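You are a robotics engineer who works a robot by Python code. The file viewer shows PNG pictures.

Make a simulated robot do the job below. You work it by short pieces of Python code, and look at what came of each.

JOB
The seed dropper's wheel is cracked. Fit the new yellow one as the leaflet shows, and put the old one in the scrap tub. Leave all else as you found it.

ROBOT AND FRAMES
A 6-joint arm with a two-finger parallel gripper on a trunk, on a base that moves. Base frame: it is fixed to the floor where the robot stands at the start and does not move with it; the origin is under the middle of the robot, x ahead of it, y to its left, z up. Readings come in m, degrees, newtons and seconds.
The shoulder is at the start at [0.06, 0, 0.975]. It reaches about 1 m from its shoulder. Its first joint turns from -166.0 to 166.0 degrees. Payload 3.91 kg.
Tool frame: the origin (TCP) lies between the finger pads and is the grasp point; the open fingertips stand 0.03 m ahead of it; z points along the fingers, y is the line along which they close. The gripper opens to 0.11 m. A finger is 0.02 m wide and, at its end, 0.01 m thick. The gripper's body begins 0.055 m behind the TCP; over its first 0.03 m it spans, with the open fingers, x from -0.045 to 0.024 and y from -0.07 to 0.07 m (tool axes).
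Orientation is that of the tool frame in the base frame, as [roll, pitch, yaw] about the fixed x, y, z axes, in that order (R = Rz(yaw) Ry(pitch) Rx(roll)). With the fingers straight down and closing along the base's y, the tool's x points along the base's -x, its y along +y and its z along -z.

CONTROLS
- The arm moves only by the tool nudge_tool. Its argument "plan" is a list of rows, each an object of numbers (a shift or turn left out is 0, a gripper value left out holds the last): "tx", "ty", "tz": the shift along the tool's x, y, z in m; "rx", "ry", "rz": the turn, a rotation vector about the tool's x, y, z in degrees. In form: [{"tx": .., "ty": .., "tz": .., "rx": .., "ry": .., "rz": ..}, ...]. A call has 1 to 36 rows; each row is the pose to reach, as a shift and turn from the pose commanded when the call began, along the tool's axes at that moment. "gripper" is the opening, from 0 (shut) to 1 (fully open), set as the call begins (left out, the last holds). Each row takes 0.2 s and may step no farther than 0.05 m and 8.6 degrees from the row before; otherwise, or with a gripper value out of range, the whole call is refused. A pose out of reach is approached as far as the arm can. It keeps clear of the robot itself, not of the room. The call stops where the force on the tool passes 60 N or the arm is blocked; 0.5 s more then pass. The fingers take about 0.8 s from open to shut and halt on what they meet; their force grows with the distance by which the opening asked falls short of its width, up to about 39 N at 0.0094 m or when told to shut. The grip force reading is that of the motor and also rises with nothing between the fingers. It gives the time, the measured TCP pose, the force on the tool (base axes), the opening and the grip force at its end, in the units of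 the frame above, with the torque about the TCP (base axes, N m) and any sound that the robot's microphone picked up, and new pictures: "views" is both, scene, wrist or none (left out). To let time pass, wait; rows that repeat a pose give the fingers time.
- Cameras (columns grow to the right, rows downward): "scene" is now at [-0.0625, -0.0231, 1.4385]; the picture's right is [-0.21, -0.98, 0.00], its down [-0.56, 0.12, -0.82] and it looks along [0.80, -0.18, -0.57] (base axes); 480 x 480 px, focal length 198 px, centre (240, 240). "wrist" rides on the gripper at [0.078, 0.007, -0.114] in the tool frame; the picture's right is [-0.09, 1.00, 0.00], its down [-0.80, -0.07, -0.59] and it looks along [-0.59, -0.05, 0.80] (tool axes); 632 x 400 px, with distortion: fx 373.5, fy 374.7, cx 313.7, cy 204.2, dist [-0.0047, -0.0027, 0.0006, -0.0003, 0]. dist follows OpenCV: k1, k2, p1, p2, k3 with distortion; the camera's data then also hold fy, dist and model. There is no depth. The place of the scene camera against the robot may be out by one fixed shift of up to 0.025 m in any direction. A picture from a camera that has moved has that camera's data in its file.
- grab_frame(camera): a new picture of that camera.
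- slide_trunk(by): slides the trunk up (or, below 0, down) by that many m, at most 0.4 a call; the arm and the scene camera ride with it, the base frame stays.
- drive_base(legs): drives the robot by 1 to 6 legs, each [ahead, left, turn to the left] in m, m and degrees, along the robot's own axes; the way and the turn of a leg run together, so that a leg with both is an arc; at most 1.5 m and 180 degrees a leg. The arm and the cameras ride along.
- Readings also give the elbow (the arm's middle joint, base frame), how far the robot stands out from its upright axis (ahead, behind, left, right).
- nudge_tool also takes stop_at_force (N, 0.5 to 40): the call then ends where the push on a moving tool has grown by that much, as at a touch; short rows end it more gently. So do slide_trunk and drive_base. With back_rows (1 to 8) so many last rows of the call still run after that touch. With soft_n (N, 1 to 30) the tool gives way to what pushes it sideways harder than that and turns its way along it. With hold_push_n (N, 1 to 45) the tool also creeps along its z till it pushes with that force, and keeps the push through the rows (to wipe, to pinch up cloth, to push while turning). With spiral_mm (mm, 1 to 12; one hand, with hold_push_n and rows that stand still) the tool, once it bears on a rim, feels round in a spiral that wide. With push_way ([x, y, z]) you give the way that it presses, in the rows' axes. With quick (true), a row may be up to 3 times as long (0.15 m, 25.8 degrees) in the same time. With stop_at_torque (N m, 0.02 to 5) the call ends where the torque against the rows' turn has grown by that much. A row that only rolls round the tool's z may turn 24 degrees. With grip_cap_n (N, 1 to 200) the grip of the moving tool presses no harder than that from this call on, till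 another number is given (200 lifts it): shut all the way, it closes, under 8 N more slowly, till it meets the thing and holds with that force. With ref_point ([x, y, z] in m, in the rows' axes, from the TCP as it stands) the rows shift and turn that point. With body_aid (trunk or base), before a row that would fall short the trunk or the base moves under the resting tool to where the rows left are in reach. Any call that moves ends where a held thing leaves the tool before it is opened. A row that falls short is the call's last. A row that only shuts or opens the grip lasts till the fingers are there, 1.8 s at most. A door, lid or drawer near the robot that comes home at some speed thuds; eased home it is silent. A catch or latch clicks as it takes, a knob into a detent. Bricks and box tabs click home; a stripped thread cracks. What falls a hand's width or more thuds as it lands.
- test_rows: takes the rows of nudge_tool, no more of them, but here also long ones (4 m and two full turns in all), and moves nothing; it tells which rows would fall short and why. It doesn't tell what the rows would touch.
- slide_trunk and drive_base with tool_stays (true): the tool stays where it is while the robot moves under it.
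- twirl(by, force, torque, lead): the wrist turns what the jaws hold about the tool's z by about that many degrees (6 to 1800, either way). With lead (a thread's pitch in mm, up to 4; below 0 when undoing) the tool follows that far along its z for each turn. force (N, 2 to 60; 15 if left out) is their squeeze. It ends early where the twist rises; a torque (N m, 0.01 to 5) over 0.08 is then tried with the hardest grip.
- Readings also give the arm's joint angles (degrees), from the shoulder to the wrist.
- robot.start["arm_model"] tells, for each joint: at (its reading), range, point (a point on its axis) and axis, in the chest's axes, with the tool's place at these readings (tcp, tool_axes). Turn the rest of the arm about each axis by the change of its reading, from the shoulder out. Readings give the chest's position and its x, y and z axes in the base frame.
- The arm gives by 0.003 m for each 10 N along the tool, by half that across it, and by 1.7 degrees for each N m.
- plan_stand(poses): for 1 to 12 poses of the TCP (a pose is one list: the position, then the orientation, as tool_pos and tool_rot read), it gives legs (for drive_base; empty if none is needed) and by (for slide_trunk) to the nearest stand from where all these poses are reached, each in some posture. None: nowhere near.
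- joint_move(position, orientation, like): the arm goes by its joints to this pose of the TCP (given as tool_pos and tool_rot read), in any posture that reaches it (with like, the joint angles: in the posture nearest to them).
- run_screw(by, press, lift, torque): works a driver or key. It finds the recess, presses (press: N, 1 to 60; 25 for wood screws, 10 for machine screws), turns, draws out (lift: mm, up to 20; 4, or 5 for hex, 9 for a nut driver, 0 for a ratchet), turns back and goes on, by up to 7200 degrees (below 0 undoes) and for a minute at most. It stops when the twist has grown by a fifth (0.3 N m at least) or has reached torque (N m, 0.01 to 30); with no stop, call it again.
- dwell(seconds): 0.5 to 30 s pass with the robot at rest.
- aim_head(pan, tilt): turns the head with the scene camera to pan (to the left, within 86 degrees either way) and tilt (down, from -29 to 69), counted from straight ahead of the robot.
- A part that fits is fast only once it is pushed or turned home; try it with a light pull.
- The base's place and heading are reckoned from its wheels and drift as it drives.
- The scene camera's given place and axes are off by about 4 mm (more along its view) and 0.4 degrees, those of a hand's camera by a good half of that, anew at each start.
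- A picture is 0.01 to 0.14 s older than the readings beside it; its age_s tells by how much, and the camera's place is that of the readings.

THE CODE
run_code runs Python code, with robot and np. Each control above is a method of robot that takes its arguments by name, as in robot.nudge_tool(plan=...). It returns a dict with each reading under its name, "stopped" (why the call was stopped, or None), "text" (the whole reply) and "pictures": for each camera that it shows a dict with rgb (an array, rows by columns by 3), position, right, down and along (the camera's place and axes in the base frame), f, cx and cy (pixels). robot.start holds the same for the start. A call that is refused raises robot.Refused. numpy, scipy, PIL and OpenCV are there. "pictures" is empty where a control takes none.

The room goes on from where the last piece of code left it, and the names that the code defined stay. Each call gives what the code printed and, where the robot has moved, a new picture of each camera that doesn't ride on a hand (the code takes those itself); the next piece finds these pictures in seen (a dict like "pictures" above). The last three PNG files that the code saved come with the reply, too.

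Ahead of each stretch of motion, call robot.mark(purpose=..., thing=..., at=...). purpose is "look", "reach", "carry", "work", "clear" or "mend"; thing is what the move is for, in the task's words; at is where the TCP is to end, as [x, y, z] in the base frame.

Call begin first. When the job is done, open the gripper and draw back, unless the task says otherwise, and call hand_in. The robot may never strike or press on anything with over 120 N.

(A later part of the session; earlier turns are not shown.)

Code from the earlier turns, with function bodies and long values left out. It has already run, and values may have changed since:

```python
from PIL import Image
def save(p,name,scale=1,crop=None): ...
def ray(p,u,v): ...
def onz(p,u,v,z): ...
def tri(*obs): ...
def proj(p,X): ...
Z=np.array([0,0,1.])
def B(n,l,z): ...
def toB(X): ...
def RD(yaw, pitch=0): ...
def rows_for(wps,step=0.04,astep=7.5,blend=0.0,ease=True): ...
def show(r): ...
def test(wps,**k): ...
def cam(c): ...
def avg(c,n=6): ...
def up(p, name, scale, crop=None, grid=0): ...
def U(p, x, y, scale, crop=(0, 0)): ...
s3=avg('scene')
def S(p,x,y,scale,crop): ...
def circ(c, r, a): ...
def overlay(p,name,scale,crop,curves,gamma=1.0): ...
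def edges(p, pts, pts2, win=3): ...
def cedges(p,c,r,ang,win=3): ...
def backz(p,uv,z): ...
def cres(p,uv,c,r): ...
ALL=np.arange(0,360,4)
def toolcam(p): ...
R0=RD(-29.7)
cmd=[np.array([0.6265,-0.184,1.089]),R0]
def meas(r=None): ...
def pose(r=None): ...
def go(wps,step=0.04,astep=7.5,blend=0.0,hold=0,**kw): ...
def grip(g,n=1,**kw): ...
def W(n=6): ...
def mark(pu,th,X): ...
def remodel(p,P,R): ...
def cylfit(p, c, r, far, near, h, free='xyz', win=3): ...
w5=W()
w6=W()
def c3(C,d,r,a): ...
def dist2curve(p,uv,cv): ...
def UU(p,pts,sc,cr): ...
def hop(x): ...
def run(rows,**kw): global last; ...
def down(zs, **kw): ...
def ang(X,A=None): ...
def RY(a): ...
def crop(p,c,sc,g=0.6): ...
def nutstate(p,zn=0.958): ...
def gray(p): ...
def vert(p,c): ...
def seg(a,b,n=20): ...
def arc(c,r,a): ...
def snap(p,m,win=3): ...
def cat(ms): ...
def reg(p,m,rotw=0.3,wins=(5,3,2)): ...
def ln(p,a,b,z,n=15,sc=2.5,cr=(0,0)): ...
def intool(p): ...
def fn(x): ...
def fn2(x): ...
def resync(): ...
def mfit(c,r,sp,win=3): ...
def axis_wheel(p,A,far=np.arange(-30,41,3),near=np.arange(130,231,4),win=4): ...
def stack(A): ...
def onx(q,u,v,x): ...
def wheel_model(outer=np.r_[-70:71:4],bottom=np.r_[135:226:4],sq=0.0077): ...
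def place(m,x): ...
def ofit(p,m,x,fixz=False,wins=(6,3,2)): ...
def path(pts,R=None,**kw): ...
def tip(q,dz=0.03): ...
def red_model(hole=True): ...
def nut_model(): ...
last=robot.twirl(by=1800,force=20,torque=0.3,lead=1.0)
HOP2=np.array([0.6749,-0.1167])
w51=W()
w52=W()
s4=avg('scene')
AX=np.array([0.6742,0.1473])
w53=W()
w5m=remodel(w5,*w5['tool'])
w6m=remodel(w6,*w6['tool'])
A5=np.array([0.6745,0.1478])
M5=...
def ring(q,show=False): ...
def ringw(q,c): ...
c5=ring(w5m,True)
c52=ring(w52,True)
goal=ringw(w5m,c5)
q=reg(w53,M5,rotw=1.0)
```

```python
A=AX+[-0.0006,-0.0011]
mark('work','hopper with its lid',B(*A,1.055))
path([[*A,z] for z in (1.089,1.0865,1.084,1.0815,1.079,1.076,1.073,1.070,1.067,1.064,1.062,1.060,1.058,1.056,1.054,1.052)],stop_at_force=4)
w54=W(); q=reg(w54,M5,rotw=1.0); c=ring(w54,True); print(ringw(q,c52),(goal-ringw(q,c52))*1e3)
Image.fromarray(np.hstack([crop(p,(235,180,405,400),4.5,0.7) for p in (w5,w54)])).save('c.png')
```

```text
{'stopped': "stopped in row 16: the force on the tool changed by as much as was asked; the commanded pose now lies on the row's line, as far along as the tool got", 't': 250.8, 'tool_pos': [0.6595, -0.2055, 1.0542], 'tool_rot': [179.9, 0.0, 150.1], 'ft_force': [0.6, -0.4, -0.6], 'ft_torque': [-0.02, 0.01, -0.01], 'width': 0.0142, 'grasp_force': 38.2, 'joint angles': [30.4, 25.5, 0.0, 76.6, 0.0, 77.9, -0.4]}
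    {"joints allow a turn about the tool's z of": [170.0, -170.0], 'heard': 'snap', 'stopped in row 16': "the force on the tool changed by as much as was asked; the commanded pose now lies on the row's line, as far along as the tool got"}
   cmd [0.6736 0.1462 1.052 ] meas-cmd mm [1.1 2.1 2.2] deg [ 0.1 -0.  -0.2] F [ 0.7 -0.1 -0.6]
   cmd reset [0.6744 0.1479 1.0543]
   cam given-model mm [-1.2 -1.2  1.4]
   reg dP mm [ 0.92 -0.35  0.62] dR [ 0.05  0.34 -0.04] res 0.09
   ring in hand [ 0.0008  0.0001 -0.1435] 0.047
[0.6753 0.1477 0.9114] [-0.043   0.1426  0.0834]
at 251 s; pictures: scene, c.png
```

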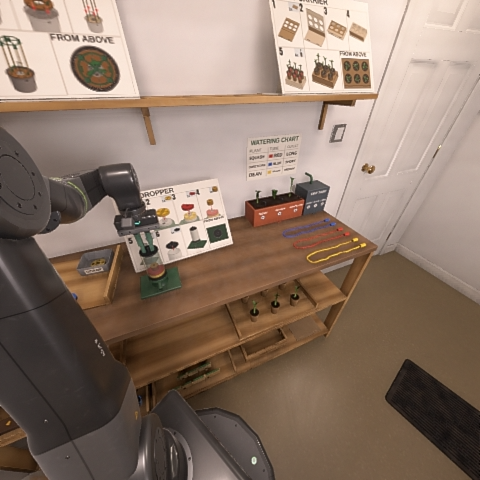

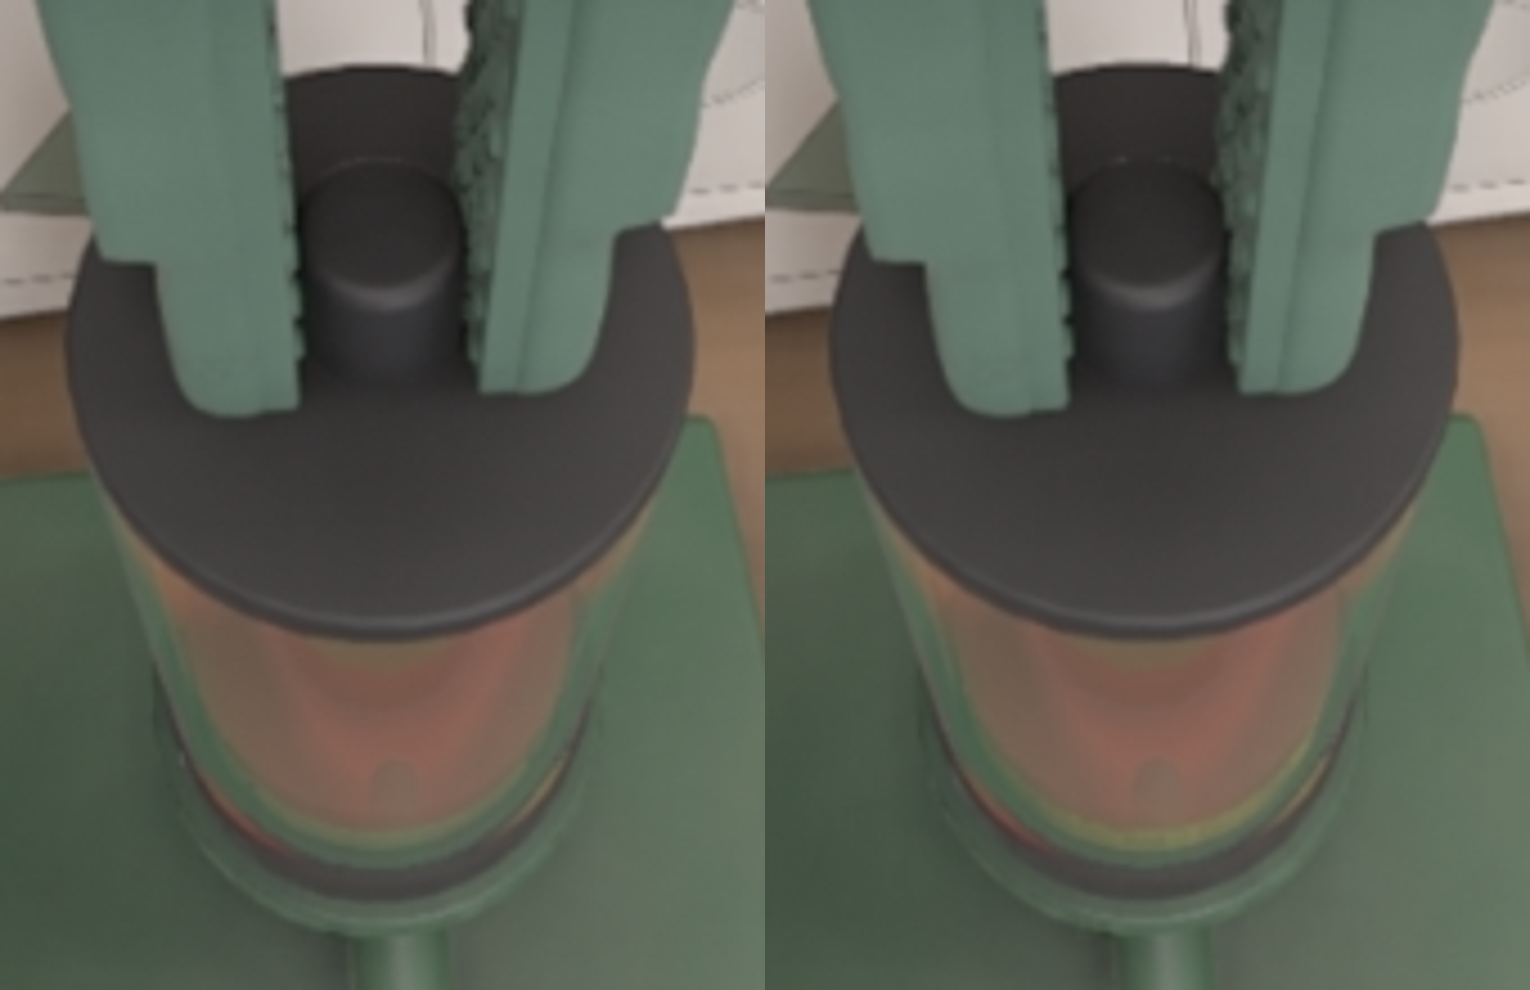

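```python
z0=cmd[0][2]
down(z0+np.array([-0.0015,-0.003,-0.0035,-0.0035,-0.0035]))
down(z0+np.array([-0.0015,0.0,0.0005,0.0008,0.0008,0.0008,0.0008]))
w55=W(); q=reg(w55,M5,rotw=1.0); print(ringw(q,c52),(goal-ringw(q,c52))*1e3)
```

```text
{'stopped': None, 't': 251.8, 'tool_pos': [0.6595, -0.2056, 1.0541], 'tool_rot': [179.9, 0.0, 150.1], 'ft_force': [-0.3, 3.5, 5.7], 'ft_torque': [0.05, 0.02, -0.03], 'width': 0.0142, 'grasp_force': 39.1, 'joint angles': [30.5, 25.6, 0.0, 76.5, 0.0, 77.9, -0.5]}
    {'mean force': [0.4, 2.52, 6.2], "joints allow a turn about the tool's z of": [170.0, -170.0]}
   cmd [0.6744 0.1479 1.0508] meas-cmd mm [0.4 0.3 3.3] deg [ 0.1 -0.  -0.2] F [-2.   2.9  5.7]
{'stopped': None, 't': 253.3, 'tool_pos': [0.6595, -0.2055, 1.0541], 'tool_rot': [179.9, 0.0, 150.1], 'ft_force': [-0.3, 0.2, -0.9], 'ft_torque': [0.0, -0.05, 0.02], 'width': 0.0142, 'grasp_force': 39.2, 'joint angles': [30.4, 25.5, 0.0, 76.6, -0.1, 77.9, -0.4]}
    {'mean force': [-0.24, 0.23, -1.37], "joints allow a turn about the tool's z of": [170.0, -170.0]}
   cmd [0.6744 0.1479 1.0551] meas-cmd mm [ 0.3  0.4 -1. ] deg [ 0.1 -0.  -0.2] F [-0.4  0.  -0.9]
   cam given-model mm [-1.2 -1.2  0.6]
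   reg dP mm [ 0.71 -0.6  -0.3 ] dR [ 0.11  0.27 -0.02] res 0.09
[0.6752 0.1475 0.9113] [-0.0101  0.2595  0.2034]
at 253 s; pictures: scene
```

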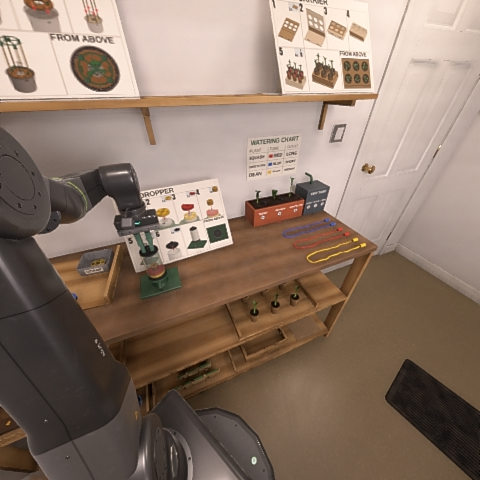

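```python
P,R=pose(); T=B(0.575,0.17,1.105)
mark('clear','seed dropper',T)
grip(0.35,1)
if last['width']>0.03:
    go([(P+0.05*Z,R0),(T,R0)],step=0.03,blend=0.014,gripper=1.0)
w56=W(); up(w56,'a.png',2.5)
s5=avg('scene')
def sc(p): return np.array(Image.fromarray(np.asarray(p['rgb']).astype(np.uint8)).crop((40,170,250,320)).resize((210*5,150*5),Image.BICUBIC))
Image.fromarray(np.vstack([sc(s3),sc(s5)])).save('s.png')
```

```text
{'stopped': None, 't': 254.1, 'tool_pos': [0.6597, -0.2056, 1.0546], 'tool_rot': [179.9, 0.0, 150.1], 'ft_force': [0.4, -0.1, 0.8], 'ft_torque': [0.03, 0.03, -0.02], 'width': 0.0382, 'grasp_force': 0.0, 'joint angles': [30.4, 25.5, 0.0, 76.5, 0.0, 78.0, -0.4]}
    {'mean force': [-0.25, 0.47, -0.58], "joints allow a turn about the tool's z of": [170.0, -170.0]}
   cmd [0.6744 0.1479 1.0551] meas-cmd mm [ 0.5  0.4 -0.5] deg [ 0.1 -0.  -0.2] F [0.4 0.1 0.8]
{'stopped': None, 't': 255.9, 'tool_pos': [0.5848, -0.1387, 1.1049], 'tool_rot': [-179.8, 0.4, 150.2], 'ft_force': [0.6, -0.2, -1.0], 'ft_torque': [-0.02, 0.02, 0.01], 'width': 0.1095, 'grasp_force': 0.0, 'joint angles': [27.1, 10.4, 0.0, 87.1, -0.2, 82.2, 2.9]}
    {"joints allow a turn about the tool's z of": [170.0, -170.0]}
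   cmd [0.575 0.17  1.105] meas-cmd mm [ 1.7 -0.7 -0.1] deg [-0.2 -0.4 -0.1] F [ 0.6  0.1 -1. ]
   cam given-model mm [-0.7 -0.3  1.4]
at 256 s; pictures: scene, a.png, s.png
```

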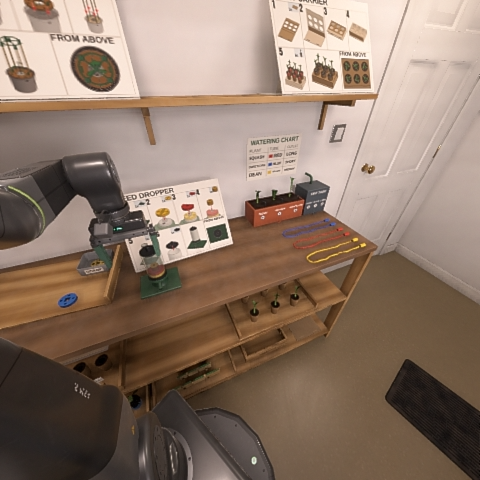

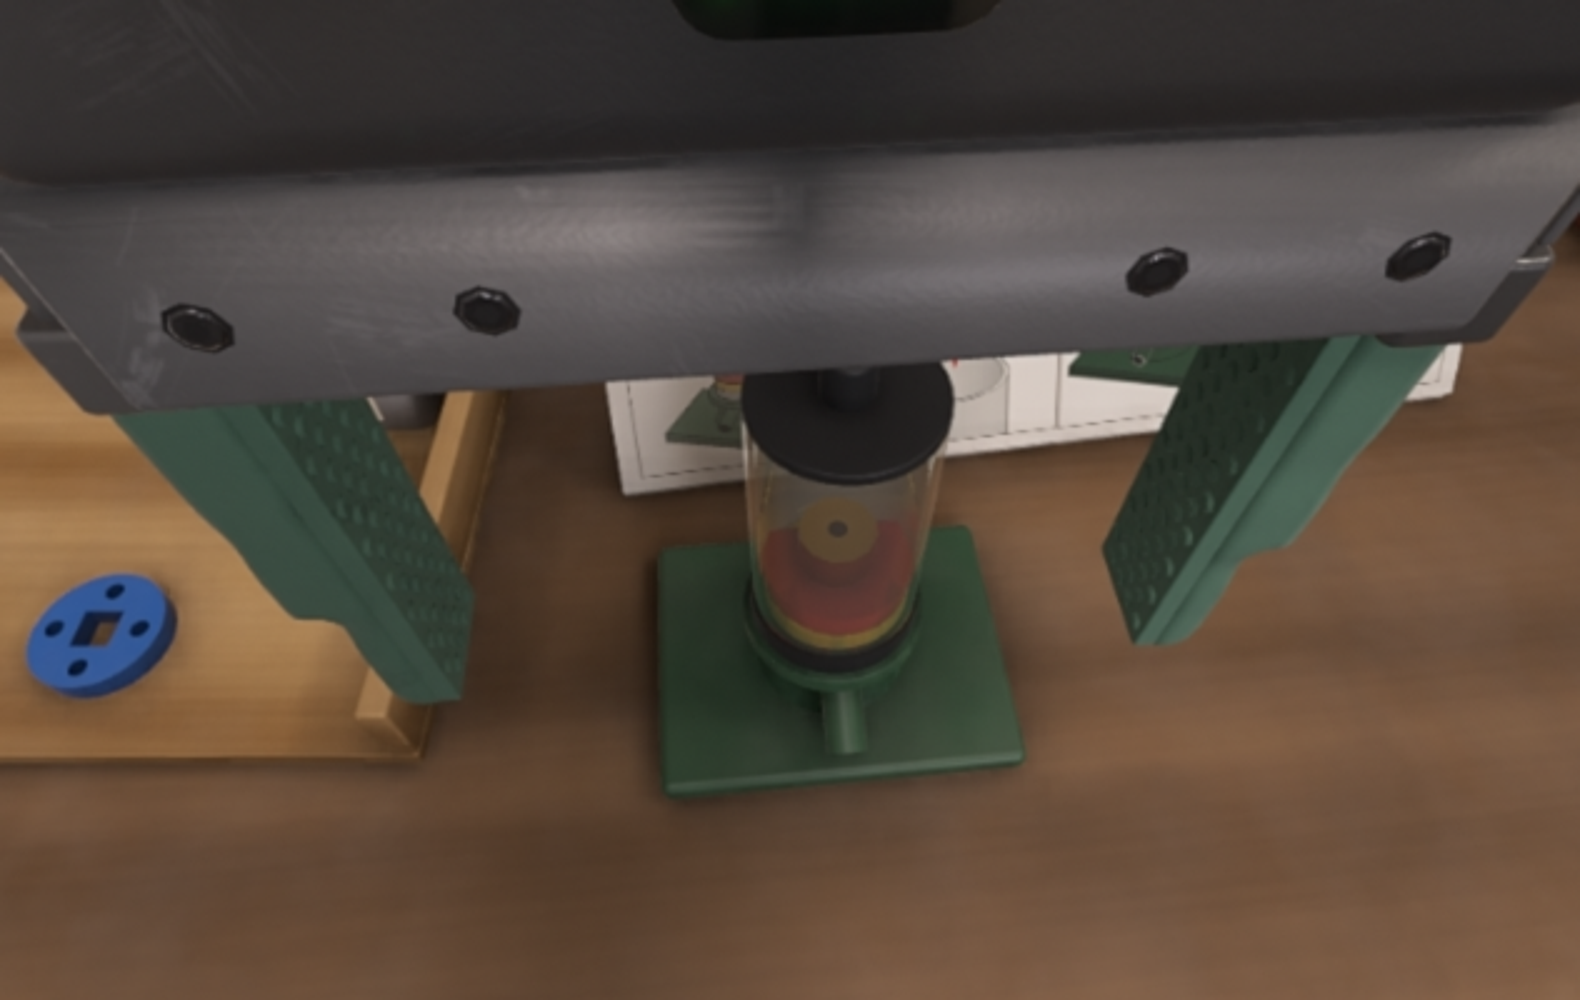

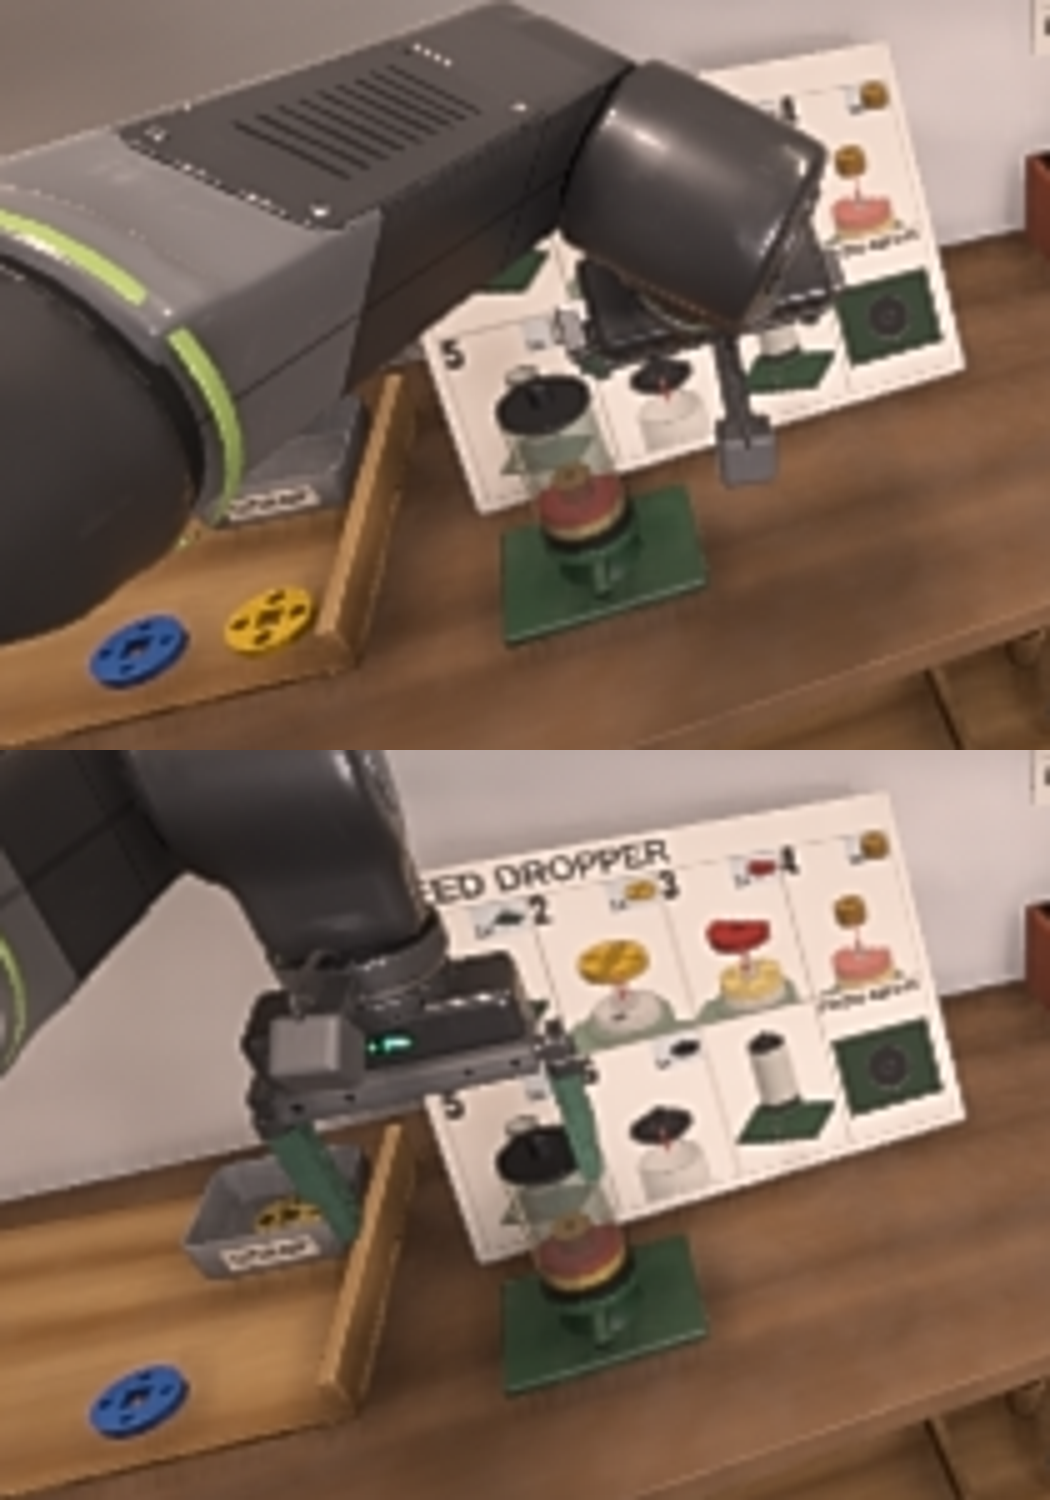

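Request:
hand_in()

```text
Handed in.
```

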